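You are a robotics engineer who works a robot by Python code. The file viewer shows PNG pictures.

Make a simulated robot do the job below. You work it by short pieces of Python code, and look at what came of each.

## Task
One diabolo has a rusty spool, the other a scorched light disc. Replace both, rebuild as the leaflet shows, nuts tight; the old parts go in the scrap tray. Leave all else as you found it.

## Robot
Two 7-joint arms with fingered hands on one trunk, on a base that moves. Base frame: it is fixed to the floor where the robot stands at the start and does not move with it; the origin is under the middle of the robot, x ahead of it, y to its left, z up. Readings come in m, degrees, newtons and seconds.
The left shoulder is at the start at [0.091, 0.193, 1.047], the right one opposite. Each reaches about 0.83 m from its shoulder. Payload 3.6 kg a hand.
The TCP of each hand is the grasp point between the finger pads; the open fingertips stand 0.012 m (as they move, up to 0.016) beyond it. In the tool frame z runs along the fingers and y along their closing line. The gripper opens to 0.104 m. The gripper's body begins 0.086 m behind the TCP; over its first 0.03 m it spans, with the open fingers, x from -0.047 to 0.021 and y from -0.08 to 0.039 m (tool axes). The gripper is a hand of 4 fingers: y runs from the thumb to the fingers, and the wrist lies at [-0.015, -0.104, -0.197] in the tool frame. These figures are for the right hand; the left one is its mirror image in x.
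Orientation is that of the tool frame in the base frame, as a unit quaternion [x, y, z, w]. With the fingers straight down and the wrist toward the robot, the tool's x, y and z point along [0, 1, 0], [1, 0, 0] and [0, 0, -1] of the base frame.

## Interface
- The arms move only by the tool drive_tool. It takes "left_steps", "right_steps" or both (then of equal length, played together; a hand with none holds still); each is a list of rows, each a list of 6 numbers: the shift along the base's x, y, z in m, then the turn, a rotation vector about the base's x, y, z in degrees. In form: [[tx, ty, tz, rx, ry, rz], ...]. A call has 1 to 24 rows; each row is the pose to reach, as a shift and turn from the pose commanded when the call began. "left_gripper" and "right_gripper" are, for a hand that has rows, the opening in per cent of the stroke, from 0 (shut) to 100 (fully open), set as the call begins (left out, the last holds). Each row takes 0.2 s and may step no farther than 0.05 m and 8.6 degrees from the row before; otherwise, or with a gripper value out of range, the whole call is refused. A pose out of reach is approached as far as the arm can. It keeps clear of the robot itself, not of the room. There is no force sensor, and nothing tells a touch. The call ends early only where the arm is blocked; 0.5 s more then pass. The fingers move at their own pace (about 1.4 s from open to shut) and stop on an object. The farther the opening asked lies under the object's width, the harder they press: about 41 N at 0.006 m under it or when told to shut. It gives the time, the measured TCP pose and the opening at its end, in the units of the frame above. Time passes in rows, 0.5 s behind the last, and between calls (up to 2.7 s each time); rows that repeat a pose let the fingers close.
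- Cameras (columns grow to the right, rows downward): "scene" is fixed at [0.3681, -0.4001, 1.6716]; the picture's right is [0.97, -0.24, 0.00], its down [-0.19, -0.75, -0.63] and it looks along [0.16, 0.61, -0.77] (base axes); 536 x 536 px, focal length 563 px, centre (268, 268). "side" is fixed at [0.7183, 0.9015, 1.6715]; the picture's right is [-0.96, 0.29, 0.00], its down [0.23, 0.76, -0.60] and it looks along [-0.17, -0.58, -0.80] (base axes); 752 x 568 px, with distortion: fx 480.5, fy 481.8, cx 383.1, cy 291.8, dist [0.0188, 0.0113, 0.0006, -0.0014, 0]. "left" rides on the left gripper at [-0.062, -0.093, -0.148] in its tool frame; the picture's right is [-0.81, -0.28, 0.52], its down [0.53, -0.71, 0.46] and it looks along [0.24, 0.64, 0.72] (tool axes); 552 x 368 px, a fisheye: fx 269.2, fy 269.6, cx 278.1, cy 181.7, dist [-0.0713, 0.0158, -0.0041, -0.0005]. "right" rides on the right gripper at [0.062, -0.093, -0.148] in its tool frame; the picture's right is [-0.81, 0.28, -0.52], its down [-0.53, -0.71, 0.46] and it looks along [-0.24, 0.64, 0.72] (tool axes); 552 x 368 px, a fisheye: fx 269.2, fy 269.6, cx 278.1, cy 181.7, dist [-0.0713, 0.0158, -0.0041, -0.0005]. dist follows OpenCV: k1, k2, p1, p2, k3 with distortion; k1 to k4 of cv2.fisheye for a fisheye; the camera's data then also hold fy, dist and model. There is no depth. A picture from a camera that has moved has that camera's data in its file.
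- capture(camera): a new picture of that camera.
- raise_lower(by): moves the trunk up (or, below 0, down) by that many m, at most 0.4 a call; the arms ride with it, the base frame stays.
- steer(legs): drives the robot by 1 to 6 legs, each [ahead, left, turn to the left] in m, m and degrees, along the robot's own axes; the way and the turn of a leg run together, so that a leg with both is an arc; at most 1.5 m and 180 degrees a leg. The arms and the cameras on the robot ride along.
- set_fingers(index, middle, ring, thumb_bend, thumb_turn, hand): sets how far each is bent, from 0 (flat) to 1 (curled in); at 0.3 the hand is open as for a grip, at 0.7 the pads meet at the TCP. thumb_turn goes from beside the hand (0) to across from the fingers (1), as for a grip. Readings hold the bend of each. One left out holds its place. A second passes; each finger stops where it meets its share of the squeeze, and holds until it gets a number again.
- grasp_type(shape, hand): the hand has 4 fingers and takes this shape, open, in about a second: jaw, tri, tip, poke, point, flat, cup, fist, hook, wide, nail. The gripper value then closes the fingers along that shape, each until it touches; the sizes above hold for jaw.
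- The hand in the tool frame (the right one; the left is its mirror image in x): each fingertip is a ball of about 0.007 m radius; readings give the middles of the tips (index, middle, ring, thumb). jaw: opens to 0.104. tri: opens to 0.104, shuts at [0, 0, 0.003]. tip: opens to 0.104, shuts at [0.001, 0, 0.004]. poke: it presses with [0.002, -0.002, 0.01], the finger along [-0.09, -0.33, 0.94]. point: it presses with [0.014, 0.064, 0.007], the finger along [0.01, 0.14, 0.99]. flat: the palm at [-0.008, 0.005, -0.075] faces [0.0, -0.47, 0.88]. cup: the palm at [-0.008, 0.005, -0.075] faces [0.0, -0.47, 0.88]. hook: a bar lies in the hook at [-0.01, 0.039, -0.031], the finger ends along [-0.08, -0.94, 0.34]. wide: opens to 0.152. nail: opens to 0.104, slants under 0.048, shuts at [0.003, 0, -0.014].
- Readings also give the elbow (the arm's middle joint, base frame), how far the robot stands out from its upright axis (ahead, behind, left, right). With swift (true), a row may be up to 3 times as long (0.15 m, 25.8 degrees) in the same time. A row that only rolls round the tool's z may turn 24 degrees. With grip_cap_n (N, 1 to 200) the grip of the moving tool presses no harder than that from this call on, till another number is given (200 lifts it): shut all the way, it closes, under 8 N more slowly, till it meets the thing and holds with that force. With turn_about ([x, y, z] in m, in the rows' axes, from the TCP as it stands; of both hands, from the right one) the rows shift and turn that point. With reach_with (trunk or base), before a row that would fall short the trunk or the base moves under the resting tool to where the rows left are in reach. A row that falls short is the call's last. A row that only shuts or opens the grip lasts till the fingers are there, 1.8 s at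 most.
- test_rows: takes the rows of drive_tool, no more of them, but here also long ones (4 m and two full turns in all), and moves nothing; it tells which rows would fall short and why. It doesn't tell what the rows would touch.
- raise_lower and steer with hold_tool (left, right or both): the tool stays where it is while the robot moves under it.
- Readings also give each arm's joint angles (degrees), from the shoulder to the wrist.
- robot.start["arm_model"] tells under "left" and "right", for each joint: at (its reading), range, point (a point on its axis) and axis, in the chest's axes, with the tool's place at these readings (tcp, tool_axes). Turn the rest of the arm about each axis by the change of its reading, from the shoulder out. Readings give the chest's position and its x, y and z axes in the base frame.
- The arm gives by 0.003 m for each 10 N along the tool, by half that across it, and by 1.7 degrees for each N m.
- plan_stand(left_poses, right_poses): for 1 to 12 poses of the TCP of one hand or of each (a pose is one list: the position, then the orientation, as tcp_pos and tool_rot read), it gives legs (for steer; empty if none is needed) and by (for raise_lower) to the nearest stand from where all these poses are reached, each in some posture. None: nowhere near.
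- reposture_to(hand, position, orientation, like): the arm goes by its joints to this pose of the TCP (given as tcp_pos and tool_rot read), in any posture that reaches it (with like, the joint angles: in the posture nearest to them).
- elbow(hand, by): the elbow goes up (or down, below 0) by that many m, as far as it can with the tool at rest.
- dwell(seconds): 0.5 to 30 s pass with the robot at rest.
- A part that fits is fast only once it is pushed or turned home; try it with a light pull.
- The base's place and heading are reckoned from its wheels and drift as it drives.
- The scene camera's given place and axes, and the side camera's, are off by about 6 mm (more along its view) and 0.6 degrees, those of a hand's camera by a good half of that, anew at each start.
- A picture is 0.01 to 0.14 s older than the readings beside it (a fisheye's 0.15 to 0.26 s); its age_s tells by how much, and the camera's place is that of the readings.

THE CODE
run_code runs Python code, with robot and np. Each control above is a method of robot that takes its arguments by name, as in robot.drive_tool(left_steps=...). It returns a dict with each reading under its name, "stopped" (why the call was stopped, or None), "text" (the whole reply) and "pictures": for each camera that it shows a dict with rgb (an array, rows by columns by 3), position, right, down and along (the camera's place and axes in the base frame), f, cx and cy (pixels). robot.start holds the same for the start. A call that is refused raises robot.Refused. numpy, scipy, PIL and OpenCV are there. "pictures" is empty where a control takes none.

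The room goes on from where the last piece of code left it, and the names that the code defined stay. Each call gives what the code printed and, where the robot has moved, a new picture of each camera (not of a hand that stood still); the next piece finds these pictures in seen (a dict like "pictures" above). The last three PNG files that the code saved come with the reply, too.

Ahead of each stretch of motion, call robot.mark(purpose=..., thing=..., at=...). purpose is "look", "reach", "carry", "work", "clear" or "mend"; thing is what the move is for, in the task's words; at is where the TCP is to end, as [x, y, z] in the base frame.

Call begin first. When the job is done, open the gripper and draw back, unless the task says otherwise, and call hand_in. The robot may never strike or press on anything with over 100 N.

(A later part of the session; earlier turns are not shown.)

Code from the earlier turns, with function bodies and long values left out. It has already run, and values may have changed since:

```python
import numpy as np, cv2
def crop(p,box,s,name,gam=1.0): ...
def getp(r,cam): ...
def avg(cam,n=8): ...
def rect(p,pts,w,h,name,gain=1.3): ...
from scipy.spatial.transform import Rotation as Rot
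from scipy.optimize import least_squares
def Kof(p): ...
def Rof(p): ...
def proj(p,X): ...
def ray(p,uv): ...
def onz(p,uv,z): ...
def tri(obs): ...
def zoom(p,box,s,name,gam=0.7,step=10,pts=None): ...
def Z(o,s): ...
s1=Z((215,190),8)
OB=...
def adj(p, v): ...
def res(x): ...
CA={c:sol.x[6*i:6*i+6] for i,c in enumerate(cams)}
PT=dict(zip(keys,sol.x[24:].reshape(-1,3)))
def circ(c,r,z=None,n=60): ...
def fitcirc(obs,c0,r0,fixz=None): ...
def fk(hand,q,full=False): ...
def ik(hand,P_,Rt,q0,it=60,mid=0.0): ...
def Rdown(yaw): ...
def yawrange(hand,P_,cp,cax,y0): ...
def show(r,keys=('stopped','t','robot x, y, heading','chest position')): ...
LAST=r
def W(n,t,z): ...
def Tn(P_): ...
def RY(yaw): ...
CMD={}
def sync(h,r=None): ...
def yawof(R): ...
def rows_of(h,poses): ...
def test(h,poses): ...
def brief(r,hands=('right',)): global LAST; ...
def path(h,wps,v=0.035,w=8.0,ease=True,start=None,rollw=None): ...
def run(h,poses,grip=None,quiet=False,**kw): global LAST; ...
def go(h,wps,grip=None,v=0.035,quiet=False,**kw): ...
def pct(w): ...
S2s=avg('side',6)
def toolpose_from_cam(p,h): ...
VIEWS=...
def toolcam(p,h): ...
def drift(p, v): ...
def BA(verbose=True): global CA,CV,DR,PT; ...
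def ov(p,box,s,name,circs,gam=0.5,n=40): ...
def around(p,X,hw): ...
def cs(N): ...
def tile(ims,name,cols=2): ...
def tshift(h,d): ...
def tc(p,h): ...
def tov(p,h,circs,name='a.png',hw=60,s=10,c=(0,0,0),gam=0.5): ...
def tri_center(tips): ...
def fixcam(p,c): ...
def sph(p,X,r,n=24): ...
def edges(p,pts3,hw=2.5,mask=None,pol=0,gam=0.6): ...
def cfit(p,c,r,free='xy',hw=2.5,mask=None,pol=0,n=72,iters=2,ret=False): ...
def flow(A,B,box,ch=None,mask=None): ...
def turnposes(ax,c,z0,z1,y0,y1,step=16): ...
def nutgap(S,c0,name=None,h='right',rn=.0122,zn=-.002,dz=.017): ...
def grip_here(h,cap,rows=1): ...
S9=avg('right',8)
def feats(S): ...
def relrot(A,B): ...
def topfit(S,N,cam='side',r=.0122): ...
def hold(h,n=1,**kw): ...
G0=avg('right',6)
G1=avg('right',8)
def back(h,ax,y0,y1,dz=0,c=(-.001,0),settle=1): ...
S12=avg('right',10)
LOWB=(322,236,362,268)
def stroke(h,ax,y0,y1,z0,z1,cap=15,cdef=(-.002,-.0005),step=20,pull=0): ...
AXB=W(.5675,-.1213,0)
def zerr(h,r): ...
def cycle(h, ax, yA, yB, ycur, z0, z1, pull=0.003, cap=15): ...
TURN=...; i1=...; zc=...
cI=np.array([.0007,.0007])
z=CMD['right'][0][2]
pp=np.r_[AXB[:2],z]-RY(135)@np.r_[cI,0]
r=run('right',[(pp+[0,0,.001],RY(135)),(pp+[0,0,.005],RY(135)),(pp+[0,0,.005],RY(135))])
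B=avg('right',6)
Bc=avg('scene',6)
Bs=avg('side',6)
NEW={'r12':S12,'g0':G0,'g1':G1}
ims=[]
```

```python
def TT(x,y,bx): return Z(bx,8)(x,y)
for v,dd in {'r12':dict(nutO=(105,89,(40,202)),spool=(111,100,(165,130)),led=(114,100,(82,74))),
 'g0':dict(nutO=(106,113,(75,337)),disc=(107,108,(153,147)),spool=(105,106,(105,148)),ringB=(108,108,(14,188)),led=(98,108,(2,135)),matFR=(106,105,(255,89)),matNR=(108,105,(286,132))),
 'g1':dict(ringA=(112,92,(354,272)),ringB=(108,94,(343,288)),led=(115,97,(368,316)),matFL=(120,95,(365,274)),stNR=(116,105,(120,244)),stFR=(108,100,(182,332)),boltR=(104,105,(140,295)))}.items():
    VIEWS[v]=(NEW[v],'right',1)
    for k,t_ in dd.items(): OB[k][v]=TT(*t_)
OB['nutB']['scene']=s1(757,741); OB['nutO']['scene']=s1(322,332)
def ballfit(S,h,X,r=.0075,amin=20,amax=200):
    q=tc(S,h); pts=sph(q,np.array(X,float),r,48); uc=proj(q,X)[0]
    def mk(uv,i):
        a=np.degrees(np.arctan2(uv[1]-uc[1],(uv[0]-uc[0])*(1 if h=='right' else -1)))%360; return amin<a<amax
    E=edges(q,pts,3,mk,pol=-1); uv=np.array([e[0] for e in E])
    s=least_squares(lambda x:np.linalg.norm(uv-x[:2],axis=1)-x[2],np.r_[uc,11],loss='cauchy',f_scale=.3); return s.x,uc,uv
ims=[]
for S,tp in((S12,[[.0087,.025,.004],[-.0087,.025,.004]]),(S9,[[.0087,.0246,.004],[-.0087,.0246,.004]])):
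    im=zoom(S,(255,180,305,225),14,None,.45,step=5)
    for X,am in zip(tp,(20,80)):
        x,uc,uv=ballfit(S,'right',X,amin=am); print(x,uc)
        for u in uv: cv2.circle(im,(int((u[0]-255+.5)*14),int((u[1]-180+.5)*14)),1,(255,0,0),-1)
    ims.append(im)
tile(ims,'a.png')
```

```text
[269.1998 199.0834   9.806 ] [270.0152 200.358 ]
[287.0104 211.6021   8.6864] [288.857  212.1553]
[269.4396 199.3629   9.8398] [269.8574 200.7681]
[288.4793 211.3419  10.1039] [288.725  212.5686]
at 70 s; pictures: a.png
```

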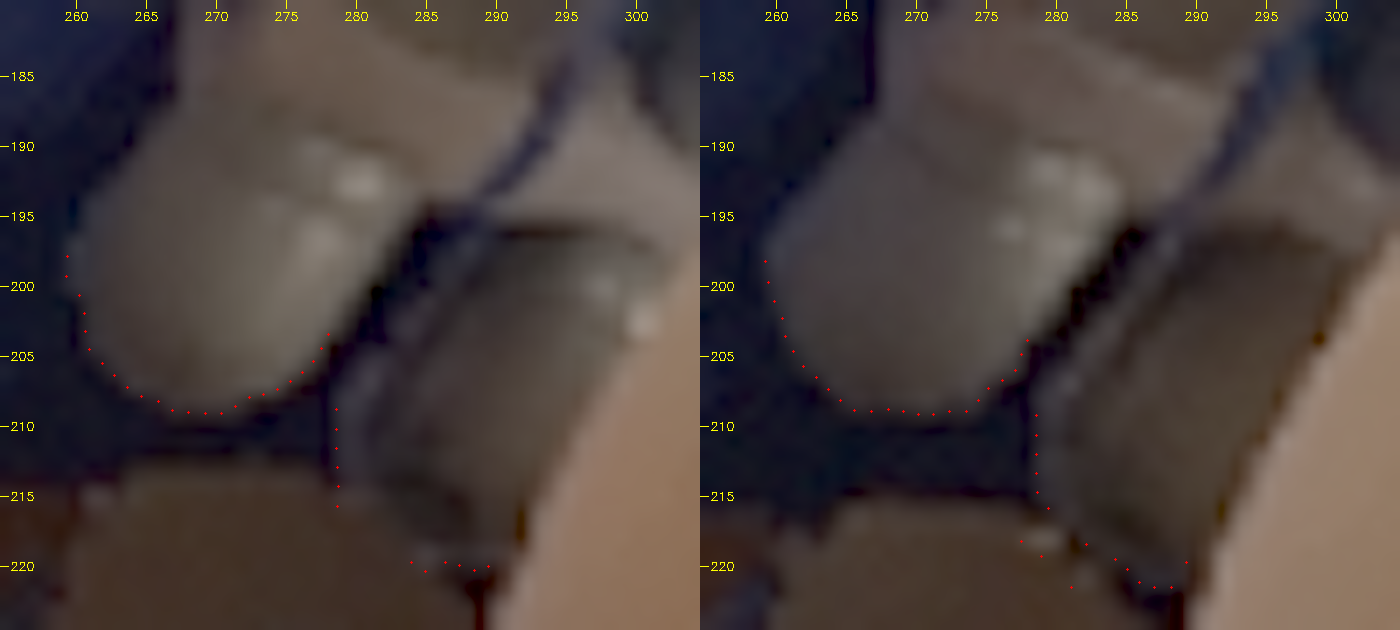

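```python
TIPS=[('r12',[.0087,.025,.004],(269.2,199.1)),('r12',[-.0087,.025,.004],(288.3,211.0))]
BA()
NB=PT['nutB'].copy(); NO=PT['nutO'].copy()
q=tc(B,'right'); bx=around(tc(B,'right'),(0,0,0),45)
x,e,n=cfit(q,[.0012,.0015,-.002],.0122,'xy',mask=lambda uv,i:uv[0]<284 and uv[1]<238); print('nut in hand',x,e,n)
Xn,e=tri([(fixcam(Bc,'scene'),Z((285,262),12)(1022-720,197)),(adj(B,CA['right']),proj(q,x[:3])[0])]); print(Tn(Xn),e,Tn(CMD['right'][0]))
```

```text
scene [-0.0011 -0.0006  0.0028] [-0.0253 -0.1795 -0.4261]
side [ 0.0002 -0.0004  0.0049] [ 0.0417 -0.0162  0.0059]
left [-0.0011  0.0011 -0.0004] [-0.1252 -0.0785  0.1259]
right [0.0027 0.0006 0.0007] [-0.0205  0.1982  0.251 ]
drift [0.0011 0.0002] -0.37319694430232914 cost 22.590886491453407
left [-0.1108  0.0716  0.2427] [-0.0473 -0.0385  0.0704]
right [ 0.2452  0.0389 -0.1493] [-0.0323  0.023   0.0018]
r1 [ 0.0958 -0.0881  0.0656] [-0.0174  0.0594  0.0173]
l1 [-0.0145  0.0552 -0.2673] [ 0.0185  0.0202 -0.04  ]
r12 [-0.1916  0.4119  0.0262] [ 0.0787 -0.1031 -0.062 ]
g0 [-0.1872 -0.5142  0.0637] [-0.0042  0.0314  0.0506]
g1 [-0.0534 -0.1513  0.0649] [ 0.0116 -0.0123  0.0467]
nutO [0.5683 0.0234 0.9543] {'left': (-0.1, -0.3), 'scene': (-0.1, -0.2), 'side': (-0.0, 0.0), 'right': (-0.1, 0.1), 'r1': (-0.0, -0.0), 'l1': (0.1, 0.2), 'r12': (0.1, 0.1), 'g0': (-0.0, -0.0)}
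nutB [ 0.5673 -0.1203  0.9543] {'left': (0.0, 0.2), 'scene': (-0.1, 0.1), 'side': (-0.0, 0.1), 'right': (0.1, -0.2), 'l1': (0.1, -0.2)}
disc [ 0.7188 -0.1531  0.7992] {'left': (-0.0, 0.2), 'scene': (-0.0, -0.0), 'side': (-0.0, 0.0), 'g0': (0.1, -0.0)}
spool [ 0.7411 -0.0884  0.8033] {'scene': (0.0, 0.1), 'side': (-0.0, -0.1), 'r1': (0.0, -0.0), 'r12': (-0.1, -0.1), 'g0': (0.1, 0.0)}
ringA [0.7483 0.0995 0.7946] {'left': (0.3, 0.1), 'scene': (0.2, -0.2), 'side': (0.1, -0.0), 'r1': (-0.1, 0.1), 'l1': (0.0, 0.1), 'g1': (0.2, 0.2)}
ringB [0.748  0.0546 0.7938] {'left': (0.3, -0.2), 'scene': (0.1, -0.1), 'side': (0.0, 0.1), 'r1': (-0.0, 0.4), 'l1': (0.0, 0.1), 'g0': (-0.3, -0.0), 'g1': (0.2, 0.2)}
pinA [0.6959 0.0997 0.795 ] {'left': (0.1, 0.0), 'side': (0.0, 0.0), 'l1': (-0.1, -0.1)}
led [0.8306 0.0609 0.799 ] {'left': (-0.2, 0.2), 'scene': (0.4, -0.4), 'side': (-0.0, -0.2), 'right': (-0.2, -0.0), 'r1': (0.6, 0.2), 'l1': (-0.1, 0.4), 'r12': (-0.2, 0.1), 'g0': (-0.1, 0.0), 'g1': (-0.1, -0.0)}
cell1 [0.6675 0.1688 0.7894] {'left': (-0.1, 0.0), 'side': (0.1, -0.0), 'r1': (0.2, -0.1), 'l1': (0.1, 0.2)}
cell2 [0.5948 0.1904 0.7881] {'left': (0.1, -0.0), 'right': (-0.0, -0.1), 'l1': (-0.1, 0.0)}
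matFL [0.7771 0.1287 0.789 ] {'left': (0.0, -0.2), 'scene': (0.1, -0.0), 'side': (-0.1, -0.2), 'r1': (-0.2, -0.1), 'l1': (-0.5, -0.0), 'g1': (-0.5, -0.1)}
matNL [0.6692 0.1287 0.7866] {'left': (-0.0, 0.3), 'side': (-0.0, 0.0), 'l1': (0.1, -0.2)}
matFR [ 0.7736 -0.4093  0.7902] {'left': (-0.7, -0.6), 'scene': (-0.2, 0.4), 'right': (-0.1, -0.0), 'g0': (-0.0, 0.0)}
matNR [ 0.6651 -0.4076  0.7891] {'left': (-0.1, -0.3), 'scene': (-0.1, 0.1), 'right': (0.1, 0.0), 'g0': (-0.1, 0.0)}
tab [ 0.474  -0.4466  0.7796] {'left': (0.9, 0.3), 'scene': (0.8, -0.6), 'right': (-0.1, 0.9)}
stNR [ 0.5062 -0.1876  0.7916] {'left': (-0.1, 0.4), 'scene': (0.5, -0.2), 'right': (-0.1, 0.0), 'g1': (-0.3, -0.2)}
stNL [0.5082 0.0901 0.7872] {'left': (-0.0, -0.0), 'right': (-0.0, 0.0)}
stFR [ 0.6279 -0.1869  0.7892] {'scene': (-0.3, 0.1), 'side': (-0.1, -0.1), 'g1': (0.0, 0.2)}
boltL [0.5691 0.1026 0.7848] {'left': (-0.3, -0.3), 'side': (0.2, 0.0), 'right': (0.0, 0.3), 'l1': (0.0, -0.0)}
boltR [ 0.5661 -0.2006  0.7846] {'scene': (0.3, 0.4), 'right': (0.2, -0.2), 'g1': (0.3, -0.3)}
pinB [0.696  0.0561 0.7967] {'side': (0.3, 0.0), 'scene': (-0.2, 0.6), 'l1': (-0.5, -0.8)}
[0.7686 0.6992]
[0.5273 0.5658]
nut in hand [ 0.0025  0.0005 -0.002   0.0122] 0.153 33
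[ 0.5671 -0.1221  0.9652] [array([0.4, 0.9]), array([ 2.3, -0.5])] [ 0.5685 -0.1213  0.9633]
at 70 s; pictures: none, as the robot has not moved
```

```python
def spath(h,wps,v=0.04,w=8.0,blend=1.2,start=None):
    """wps: (pos,yaw[,v]); tool straight down; corners rounded in time"""
    p0,R0=start or CMD[h]; y0=yawof(R0)
    if h=='left': y0=(y0+240)%360-240
    K=[np.r_[p0,y0]];T=[0.]
    for wp in wps:
        k=np.r_[wp[0],wp[1]]; vv=wp[2] if len(wp)>2 else v
        T.append(T[-1]+max(np.linalg.norm(k[:3]-K[-1][:3])/vv,abs(k[3]-K[-1][3])/w,1e-3)); K.append(k)
    K=np.array(K);T=np.array(T); tot=T[-1]+blend; n=int(np.ceil(tot-.05)); out=[]
    for i in range(1,n+1):
        ts=i*tot/n-np.linspace(0,blend,21)
        k=np.array([np.interp(ts,T,K[:,j]).mean() for j in range(4)]); out.append((k[:3],RY(k[3])))
    return out
def mv(h,wps,grip=None,settle=0,quiet=False,v=.04,blend=1.2,**kw):
    ps=spath(h,wps,v=v,blend=blend); ps+=[ps[-1]]*settle
    return run(h,ps,grip,quiet,**kw)
def mk(purpose,thing,p): robot.mark(purpose=purpose,thing=thing,at=[round(float(x),4) for x in p])
NUTSPOT=W(.705,-.245,.7995)
mk('carry','nut of the blue diabolo',NUTSPOT)
p=CMD['right'][0]
wps=[(np.r_[p[:2],1.005],125,.025),(W(.66,-.21,1.0),95),(NUTSPOT+[0,0,.09],75),(NUTSPOT+[0,0,.012],70,.035)]
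ps=spath('right',wps); print(len(ps),test('right',ps))
r=mv('right',wps,settle=1)
A=avg('right',6); Ac=avg('scene',8); As=avg('side',8)
tile([tov(A,'right',[circ([.001,.0005,-.002],.0122)],None,hw=45,s=8,gam=0.5),zoom(Ac,(285,262,335,322),12,None,.45,step=5),zoom(As,(325,185,370,245),12,None,0.45,step=5),zoom(As,around(fixcam(As,'side'),NUTSPOT,30),12,None,.55)],'a.png')
```

```text
12 every row is in reach
right fingertips at the last pose, as now bent (base frame): [[0.733, 0.086, 0.808], [0.751, 0.086, 0.808], [0.768, 0.067, 0.878], [0.744, 0.053, 0.809]]
t=73.2 stopped=None
 right: T=[ 0.706  -0.2461  0.8107] yaw=70.0 err(mm,T)=[ 1.  -1.1 -0.8] roterr=[ 0.26  0.02 -0.01] w=0.0165 q=[118.7, 55.5, -89.0, 78.2, 117.9, -61.8, -56.7] elbow=[ 0.4099 -0.4331  1.0332]
   tips=[[0.009, 0.0169, 0.0041], [-0.0079, 0.0145, 0.0034], [-0.0252, -0.0054, -0.0658], [0.0003, -0.0169, 0.0031]] bend=[0.62, 0.64, 1.0, 0.64, 1.0]
at 73 s; pictures: scene, right, side, a.png
```

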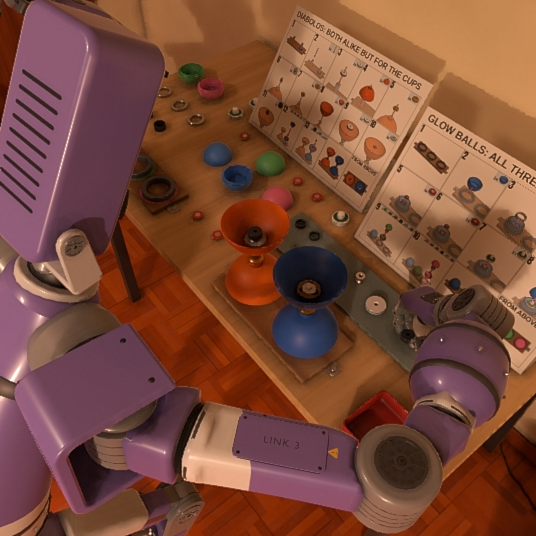

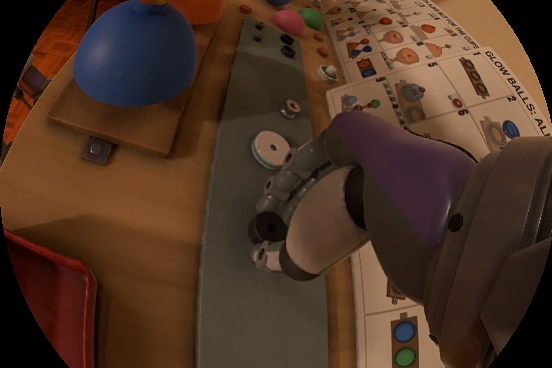

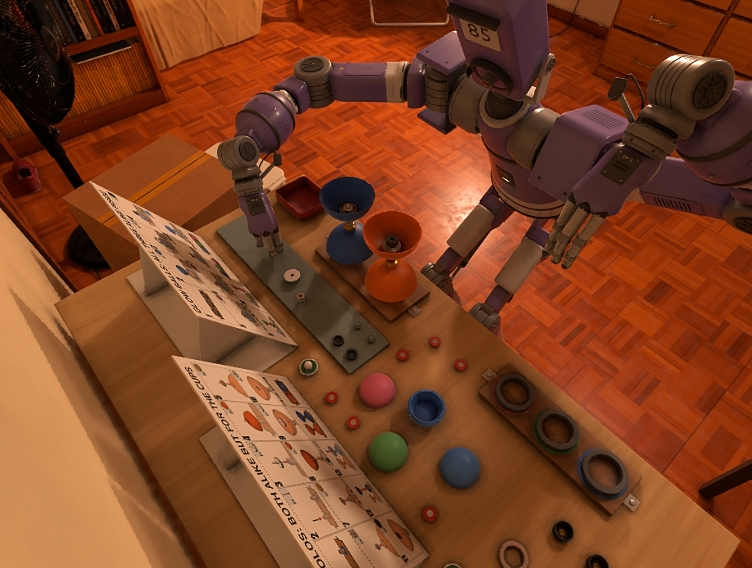

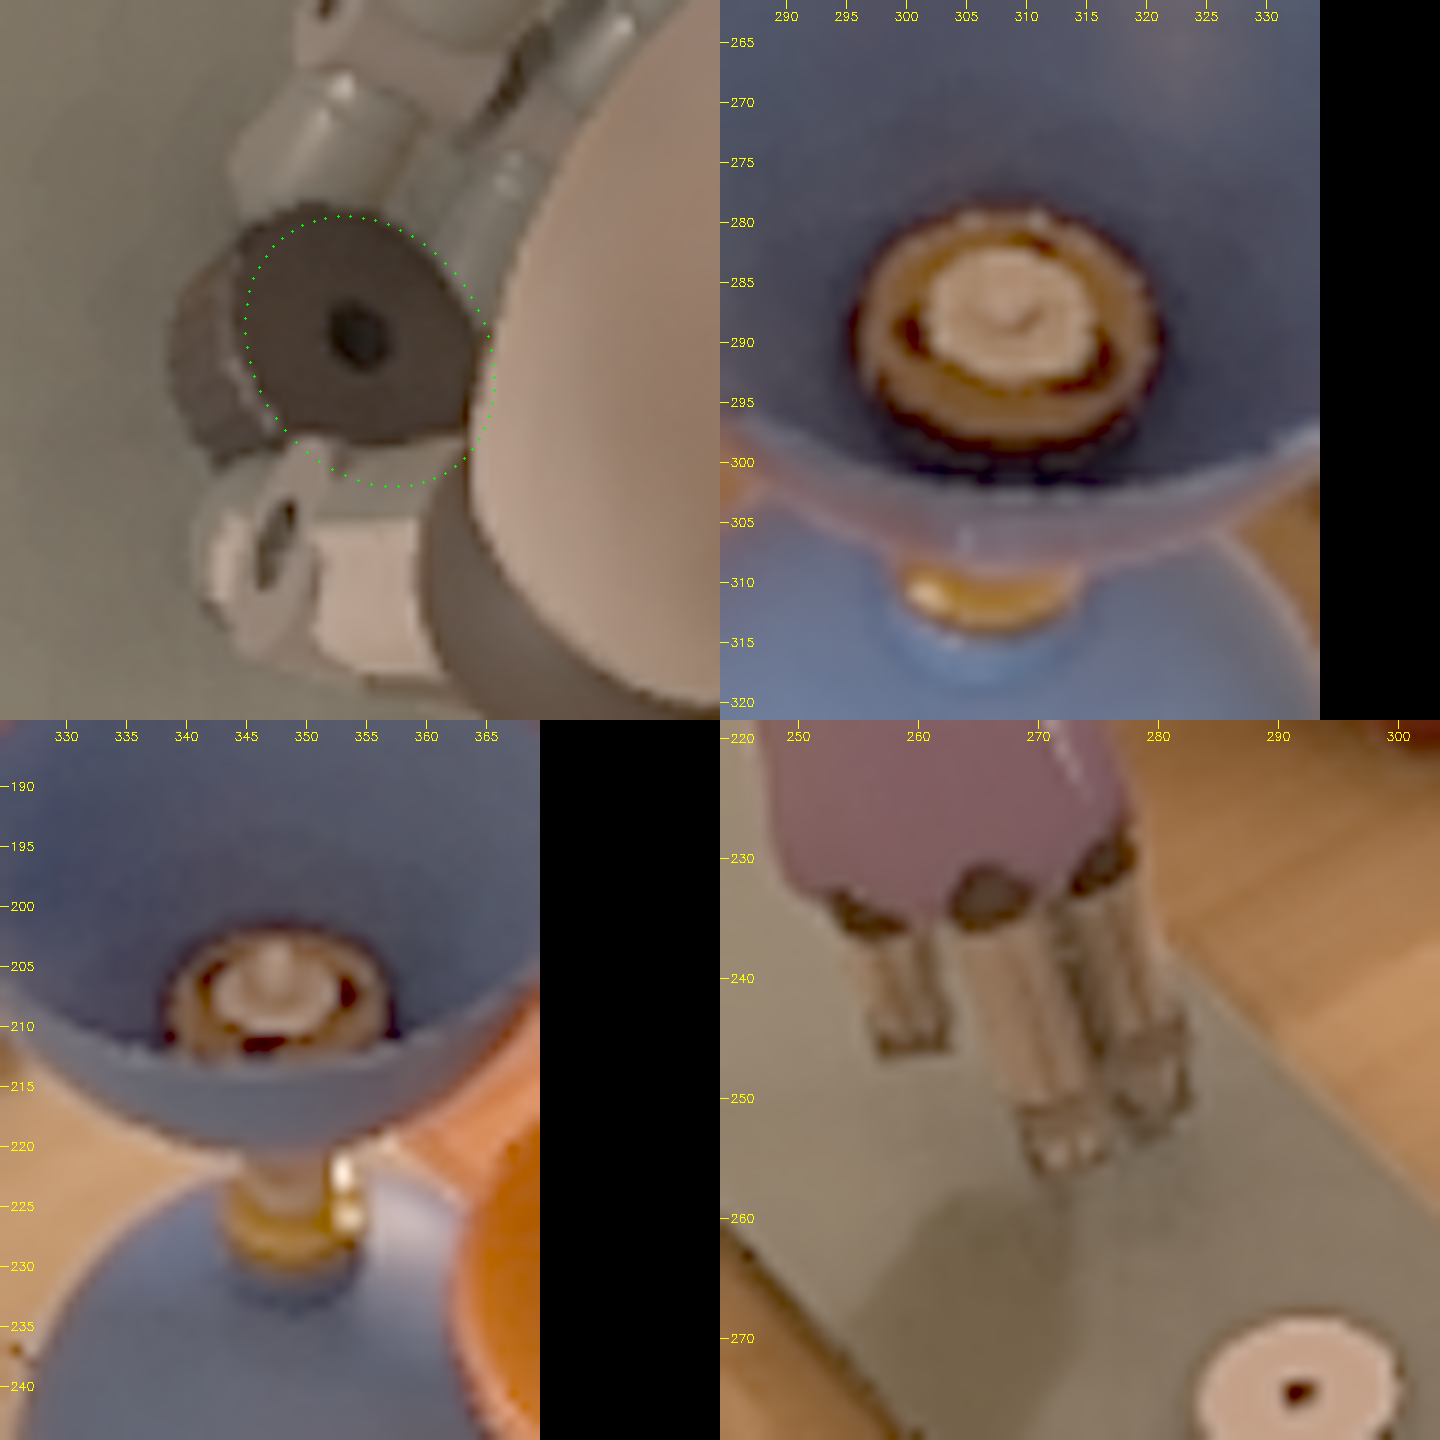

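```python
A_low=A
r=mv('right',[(NUTSPOT,70,.008)],settle=1,blend=.8); print(zerr('right',r))
A1=avg('right',5)
mk('clear','nut of the blue diabolo',NUTSPOT)
r=run('right',[CMD['right']],grip=pct(.034),quiet=True)
A2=avg('right',5)
tile([tov(S,'right',[circ([.001,.0005,-.002],.0122)],None,hw=45,s=8,gam=0.5) for S in(A1,A2)],'a.png')
zoom(A2,(235,85,325,185),12,'b.png',.6)
```

```text
t=74.5 stopped=None
 right: T=[ 0.7053 -0.2463  0.8033] yaw=70.0 err(mm,T)=[ 0.3 -1.3  3.8] roterr=[ 0.32 -0.13 -0.01] w=0.0167 q=[117.4, 55.7, -88.8, 78.4, 117.7, -60.8, -57.3] elbow=[ 0.4094 -0.4347  1.028 ]
   tips=[[0.0107, 0.016, 0.0038], [-0.0091, 0.0137, 0.0032], [-0.0252, -0.0054, -0.0658], [0.0003, -0.0169, 0.0031]] bend=[0.63, 0.65, 1.0, 0.64, 1.0]
(np.float64(3.8), np.float64(2.5))
at 76 s; pictures: scene, right, side, a.png, b.png
```

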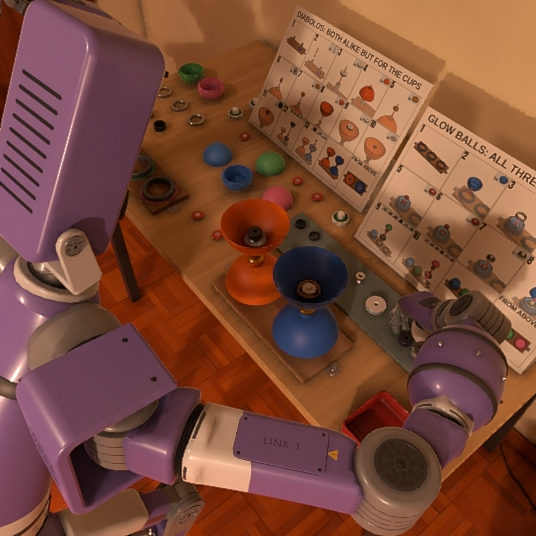

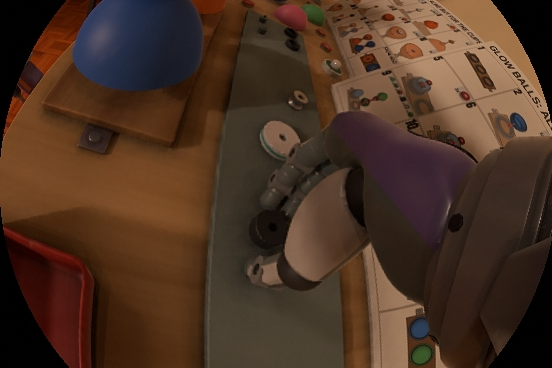

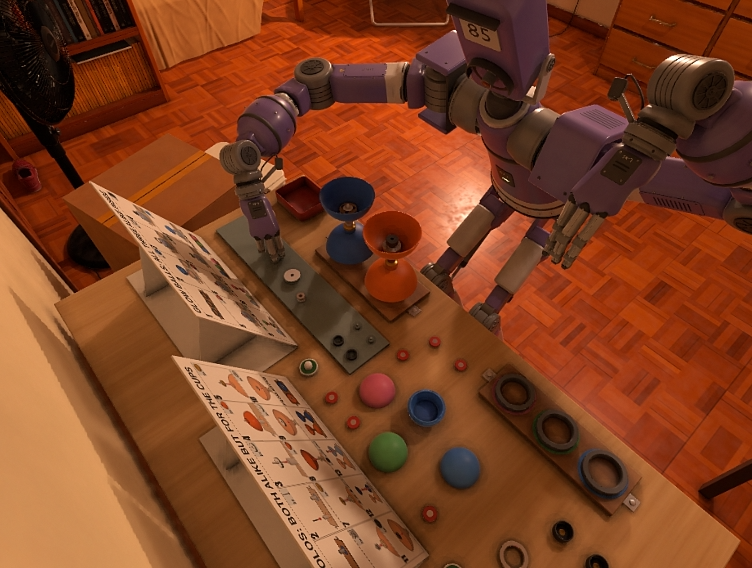

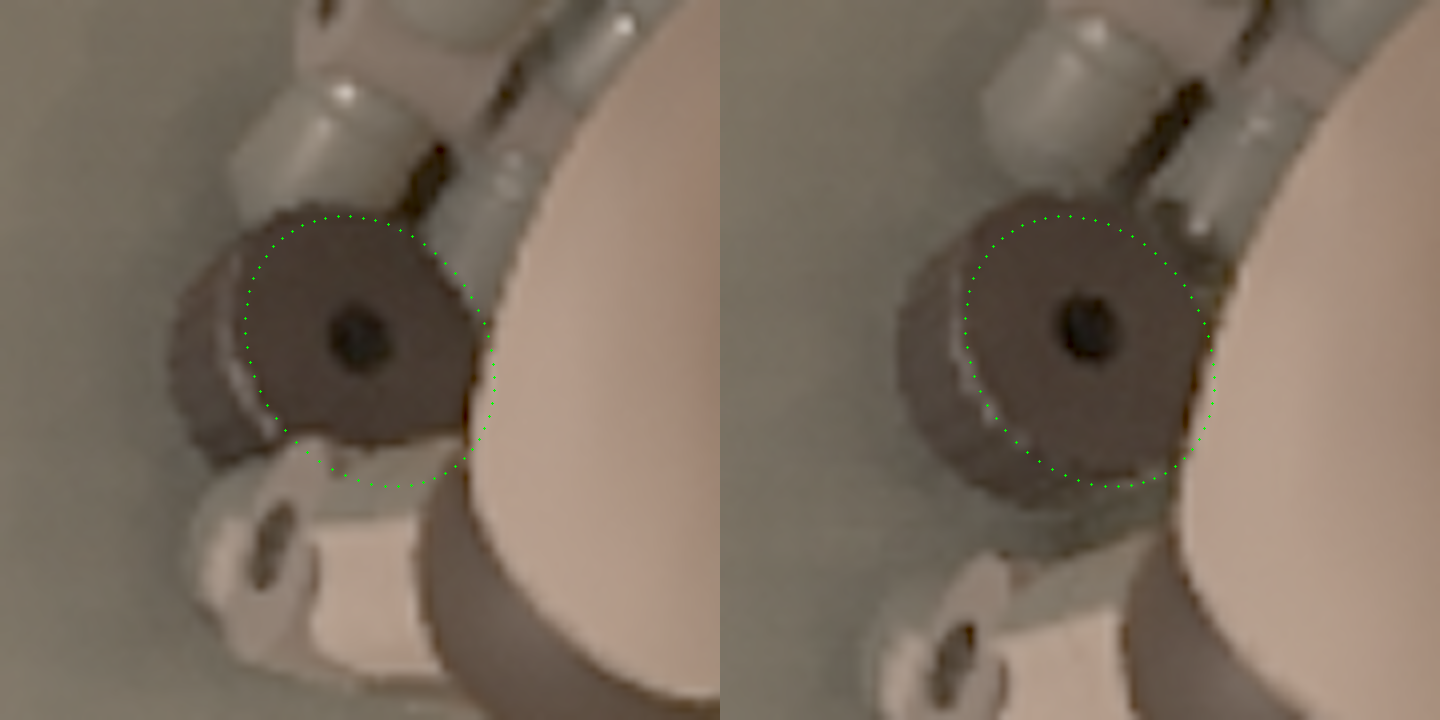

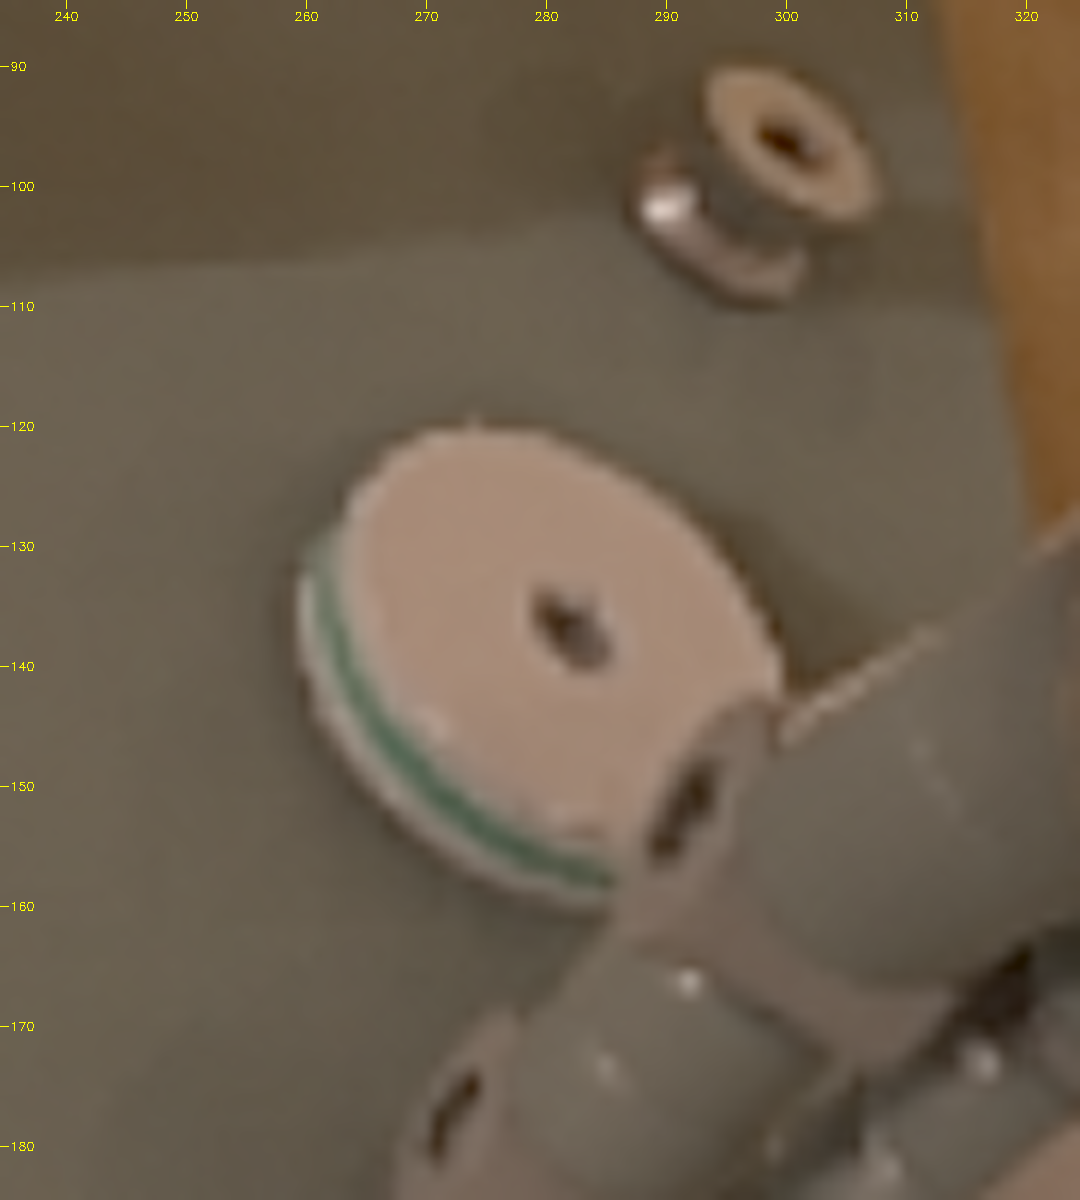

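```python
MATZ=.7897
NUTB_pick=dict(p=NUTSPOT.copy(),yaw=70,img=A2)
WAITR=W(.60,-.33,1.03)
mk('clear','nut of the blue diabolo',WAITR)
r=mv('right',[(NUTSPOT+[0,0,.03],70,.02),(W(.68,-.27,.93),70),(WAITR,70)],settle=0)
for y in(-50,-70,-90):
    print(y,test('left',[(W(.567,0,1.08),RY(y)),(W(.567,-.12,1.02),RY(y)),(W(.567,-.12,.945),RY(y))]).split('\n')[0])
mk('reach','washer of the blue diabolo',W(.567,-.12,.945))
r=robot.grasp_type(shape='nail',hand='left'); brief(r,('left',))
```

```text
t=78.5 stopped=None
 right: T=[ 0.6016 -0.3269  1.0294] yaw=70.0 err(mm,T)=[ 1.6  3.1 -0.6] roterr=[-0.15 -0.06 -0.01] w=0.0334 q=[140.4, 72.2, -78.2, 88.4, 122.9, -91.7, -45.3] elbow=[ 0.3225 -0.4796  1.0979]
   tips=[[0.0089, 0.024, 0.0035], [-0.0081, 0.0239, 0.0047], [-0.0249, -0.0072, -0.0551], [0.0006, -0.0247, 0.003]] bend=[0.56, 0.57, 0.95, 0.57, 1.0]
-50 left hand would fall short: row 2, 3 (row 2: joint 2 at its end (1 is at the shoulder); short by 0.106 m and 0.0 degrees; another posture of the arm reaches the last pose; with reach_with the robot looks for a place from which the rows are in reach)
-70 left hand would fall short: row 2, 3 (row 2: joint 2 at its end (1 is at the shoulder); short by 0.101 m and 0.0 degrees; another posture of the arm reaches the last pose; with reach_with the robot looks for a place from which the rows are in reach)
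-90 left hand would fall short: row 2, 3 (row 2: joint 2 at its end (1 is at the shoulder); short by 0.121 m and 0.0 degrees; another posture of the arm reaches the last pose; with reach_with the robot looks for a place from which the rows are in reach)
t=79.4 stopped=None
 left: T=[0.4815 0.3308 1.1484] yaw=-0.4 err(mm,T)=[-0.2 -0.   0.2] roterr=[-0.04 -0.16  0.04] w=0.0976 q=[49.7, 104.7, 39.4, 117.1, 109.8, -98.0, 36.1] elbow=[0.2135 0.4916 1.1591]
   tips=[[-0.0001, 0.0582, 0.0014], [0.0097, -0.0044, -0.0421], [0.0249, -0.0068, -0.051], [-0.0003, -0.059, 0.0016]] bend=[0.31, 0.9, 0.93, 0.3, 0.97]
at 80 s; pictures: scene, right, left, side
```

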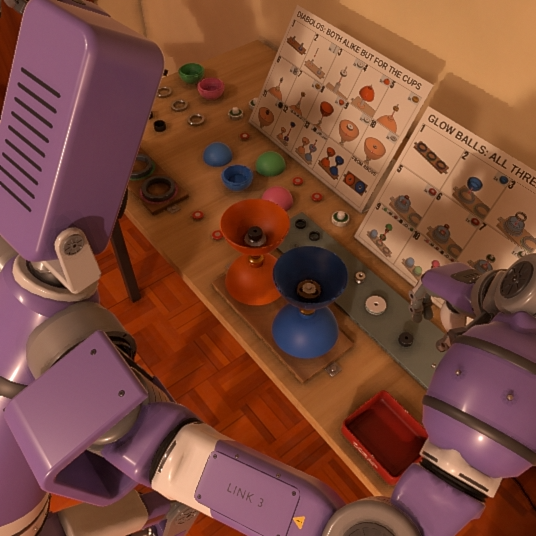

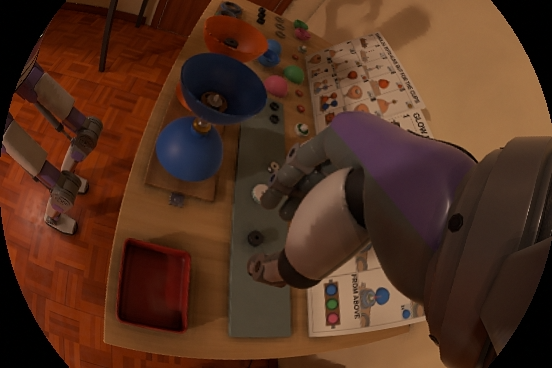

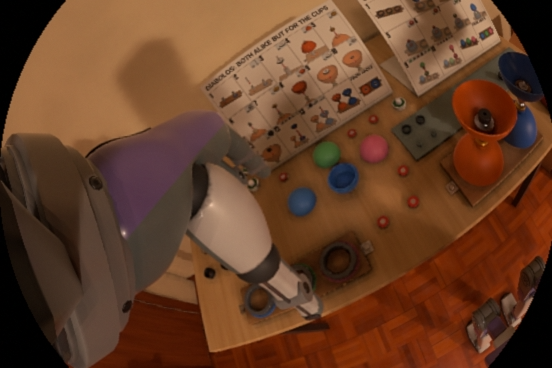

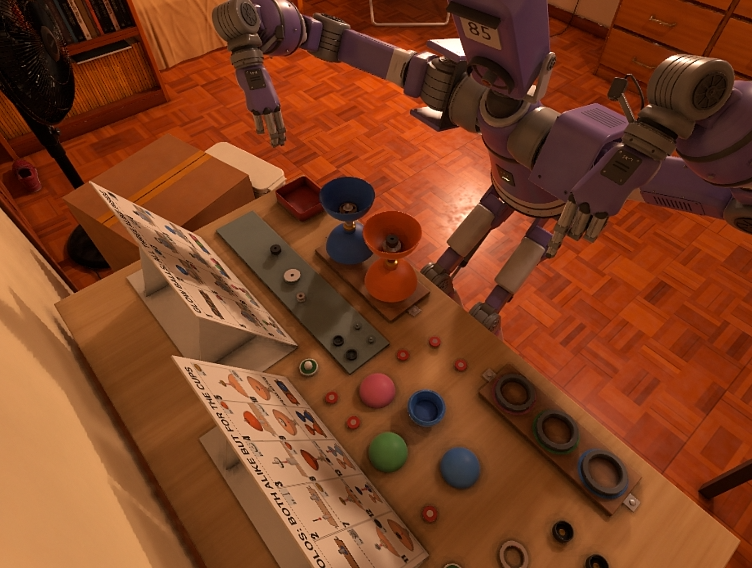

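```python
def chest(): return np.array(LAST['chest position']),np.array(LAST['chest axes']).T
def solve(h,P_,yaw,q0,mid=6):
    cp,ca=chest(); return ik(h,ca.T@(P_-cp),ca.T@RY(yaw),q0,mid=mid)
def armpts(h,q):
    cp,ca=chest(); p,R,pts,ax=fk(h,q,True); return Tn(cp+ca@p),Tn(cp+ca@pts[3]),Tn(cp+ca@pts[5]),ca@R
qL=np.array(LAST['left_joint angles'])
for tgt,y in((W(.567,-.12,.945),-70),(W(.567,-.12,1.02),-70),(W(.57,.05,1.08),-60),(W(.55,.12,1.1),-50),(W(.53,.2,1.12),-30)):
    q,e=solve('left',tgt,y,[130,40,-70,100,110,-90,-20]); print(Tn(tgt),y,np.round(q),round(e,4),armpts('left',q)[1:3])
q1,e=solve('left',W(.55,.12,1.1),-50,[130,40,-70,100,110,-90,-20])
for f in np.linspace(0,1,6):
    a=armpts('left',qL+(q1-qL)*f); print(a[0],a[1],a[2],a[3][:,2])
for via in ([(W(.65,.33,1.12),-20),(W(.65,.1,1.08),-60)],[(W(.6,.3,1.05),0),(W(.6,.05,1.05),-40)],[(W(.7,.3,1.05),-30),(W(.68,.0,1.05),-60)]):
    print(test('left',[(p,RY(y)) for p,y in via]+[(W(.567,-.12,1.02),RY(-70)),(W(.567,-.12,.945),RY(-70))]).split('\n')[0])
```

```text
[ 0.567 -0.12   0.945] -70 [124.  17. -73. 107.  81. -71.  21.] 0.0 (array([0.5195, 0.26  , 1.0613]), array([ 0.5454, -0.0167,  1.1421]))
[ 0.567 -0.12   1.02 ] -70 [131.  15. -68. 102.  89. -77.  19.] 0.0 (array([0.5184, 0.2481, 1.1036]), array([ 0.5454, -0.0167,  1.2171]))
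[0.57 0.05 1.08] -60 [135.  41. -59. 111. 102. -86.  16.] 0.0 (array([0.46  , 0.3784, 1.1169]), array([0.5308, 0.148 , 1.2771]))
[0.55 0.12 1.1 ] -50 [137.  52. -55. 116. 106. -91.  21.] 0.0 (array([0.4166, 0.4248, 1.1199]), array([0.4944, 0.2097, 1.2971]))
[0.53 0.2  1.12] -30 [142.  63. -52. 119. 105. -99.  33.] 0.0 (array([0.3639, 0.4619, 1.1218]), array([0.4471, 0.2653, 1.3171]))
[0.4812 0.3301 1.1475] [0.2118 0.4919 1.1574] [0.377  0.3457 1.3447] [-0.0008 -0.0001 -1.    ]
[0.4917 0.3402 1.1186] [0.2204 0.5052 1.1001] [0.3871 0.3939 1.3088] [ 0.0744 -0.1462 -0.9865]
[0.5153 0.3132 1.0967] [0.2595 0.5047 1.0582] [0.4188 0.4029 1.2774] [ 0.1028 -0.2524 -0.9622]
[0.5394 0.2567 1.0903] [0.3169 0.4902 1.0455] [0.4597 0.3694 1.2663] [ 0.0789 -0.2803 -0.9567]
[0.5516 0.186  1.0953] [0.3751 0.4628 1.0673] [0.4895 0.2999 1.2774] [ 0.0316 -0.1989 -0.9795]
[0.55 0.12 1.1 ] [0.4166 0.4248 1.1199] [0.4944 0.2097 1.2971] [ 0.0001 -0.0001 -1.    ]
left hand would fall short: row 3, 4 (row 3: joint 2 at its end (1 is at the shoulder); short by 0.111 m and 5.0 degrees; another posture of the arm reaches the last pose; with reach_with the robot looks for a place from which the rows are in reach)
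left hand would fall short: row 3, 4 (row 3: joint 2 at its end (1 is at the shoulder); short by 0.095 m and 16.0 degrees; another posture of the arm reaches the last pose; with reach_with the robot looks for a place from which the rows are in reach)
left hand would fall short: row 2, 3, 4 (row 2: joint 2 at its end (1 is at the shoulder); short by 0.025 m and 2.0 degrees; another posture of the arm reaches the last pose; with reach_with the robot looks for a place from which the rows are in reach)
at 83 s; pictures: scene, side
```

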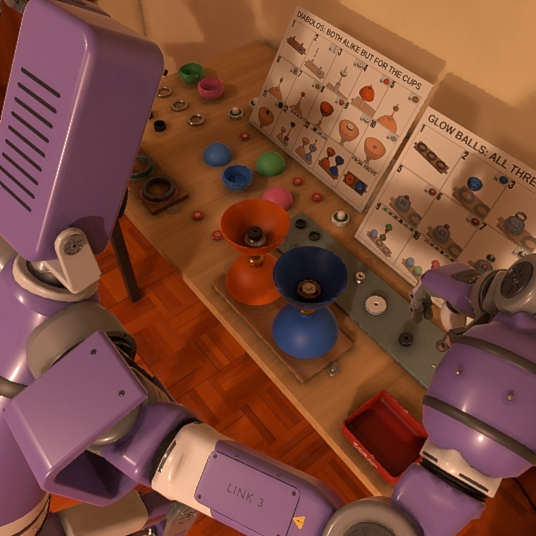

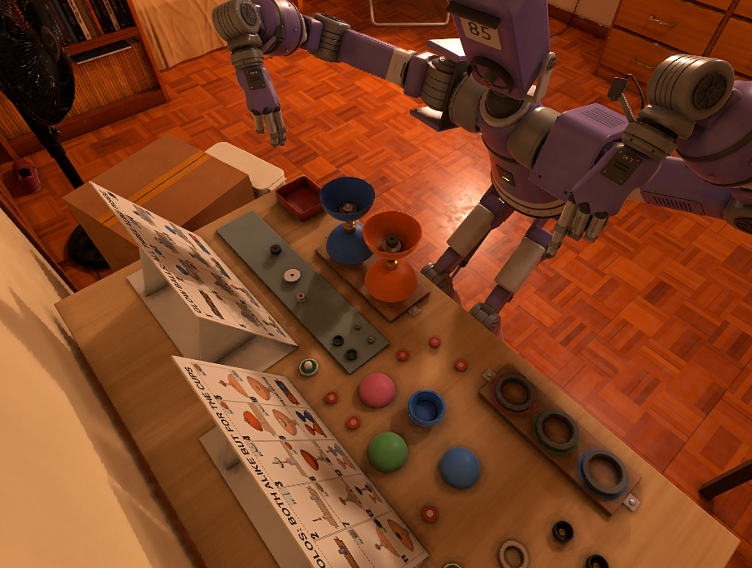

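```python
tgt=W(.567,.03,1.07); q1,e=solve('left',tgt,-62,[130,40,-70,100,110,-90,-20])
print(min(armpts('left',qL+(q1-qL)*f)[0][2] for f in np.linspace(0,1,21)))
r=robot.reposture_to(hand='left',position=list(map(float,tgt)),orientation=list(map(float,Rot.from_matrix(RY(-62)).as_quat())),like=list(map(float,q1)))
CMD['left']=[tgt.copy(),RY(-62)]; brief(r,('left',))
L1=avg('left',6)
wps=[(W(.5673,-.09,1.025),-70),(W(.5673,-.1203,.99),-70,.025)]
print(test('left',spath('left',wps)+[(W(.567,-.12,.93),RY(-70))]).split('\n')[0])
```

```text
1.0699785045388481
t=88.2 stopped=None
 left: T=[0.5672 0.0299 1.0699] yaw=-62.0 err(mm,T)=[ 0.2 -0.1 -0.1] roterr=[-0.    0.11  0.02] w=0.0976 q=[131.7, 37.2, -57.0, 111.5, 99.2, -86.7, 17.2] elbow=[0.4753 0.3597 1.107 ]
   tips=[[-0.0001, 0.0582, 0.0014], [0.0094, -0.0032, -0.0471], [0.0253, -0.0066, -0.0549], [-0.0003, -0.0596, 0.0017]] bend=[0.31, 0.93, 0.95, 0.3, 0.97]
every row is in reach
at 93 s; pictures: scene, left, side
```

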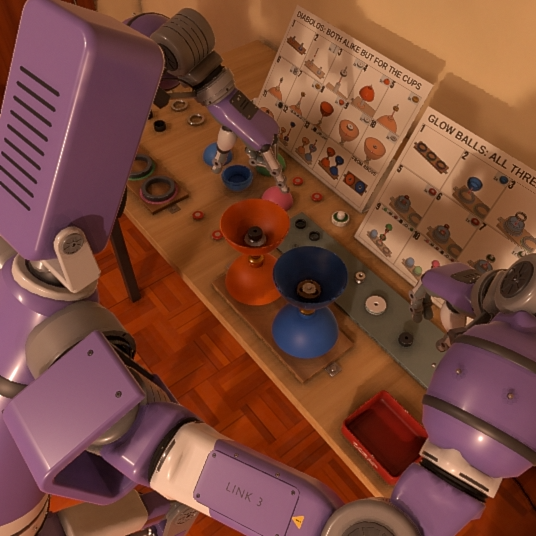

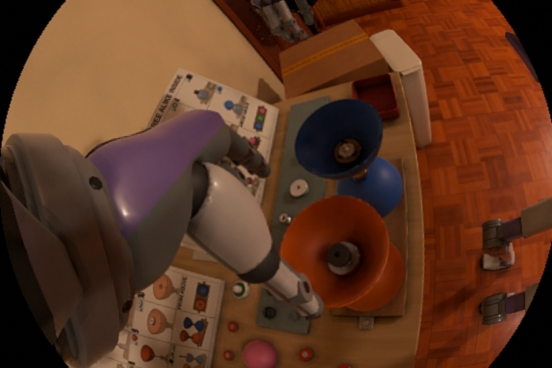

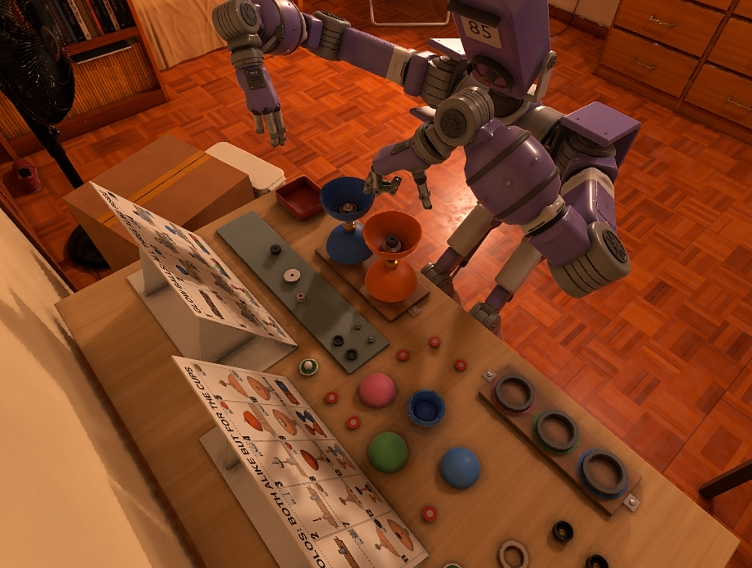

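```python
r=mv('left',[(W(.5673,-.10,1.02),-70),(W(.5673,-.1203,.982),-70,.025)],grip=pct(.032),settle=2)
L2=avg('left',8); L2c=avg('scene',6); L2s=avg('side',6)
tips=np.array(r['left_fingertips']); q=tc(L2,'left')
tile([ov(q,(235,180,345,300),7,None,[circ([0,0,.042],.011),circ([0,0,.045],.02),sph(q,tips[0],.007),sph(q,tips[3],.007)],.5),zoom(L2c,(265,225,345,315),8,None,.5)],'a.png')
zoom(L2s,(310,140,400,230),9,'b.png',.5)
```

```text
t=96.5 stopped=None
 left: T=[ 0.5671 -0.1229  0.9812] yaw=-69.9 err(mm,T)=[-0.2 -2.6 -0.8] roterr=[ 0.11 -0.12  0.07] w=0.0307 q=[126.1, 15.5, -68.6, 104.8, 84.0, -76.0, 20.3] elbow=[0.5211 0.2515 1.0727]
   tips=[[-0.0022, 0.0235, -0.0129], [0.0094, -0.0032, -0.0471], [0.0253, -0.0066, -0.0549], [-0.0018, -0.0237, -0.0146]] bend=[0.7, 0.93, 0.95, 0.5, 1.0]
at 97 s; pictures: scene, left, side, a.png, b.png
```

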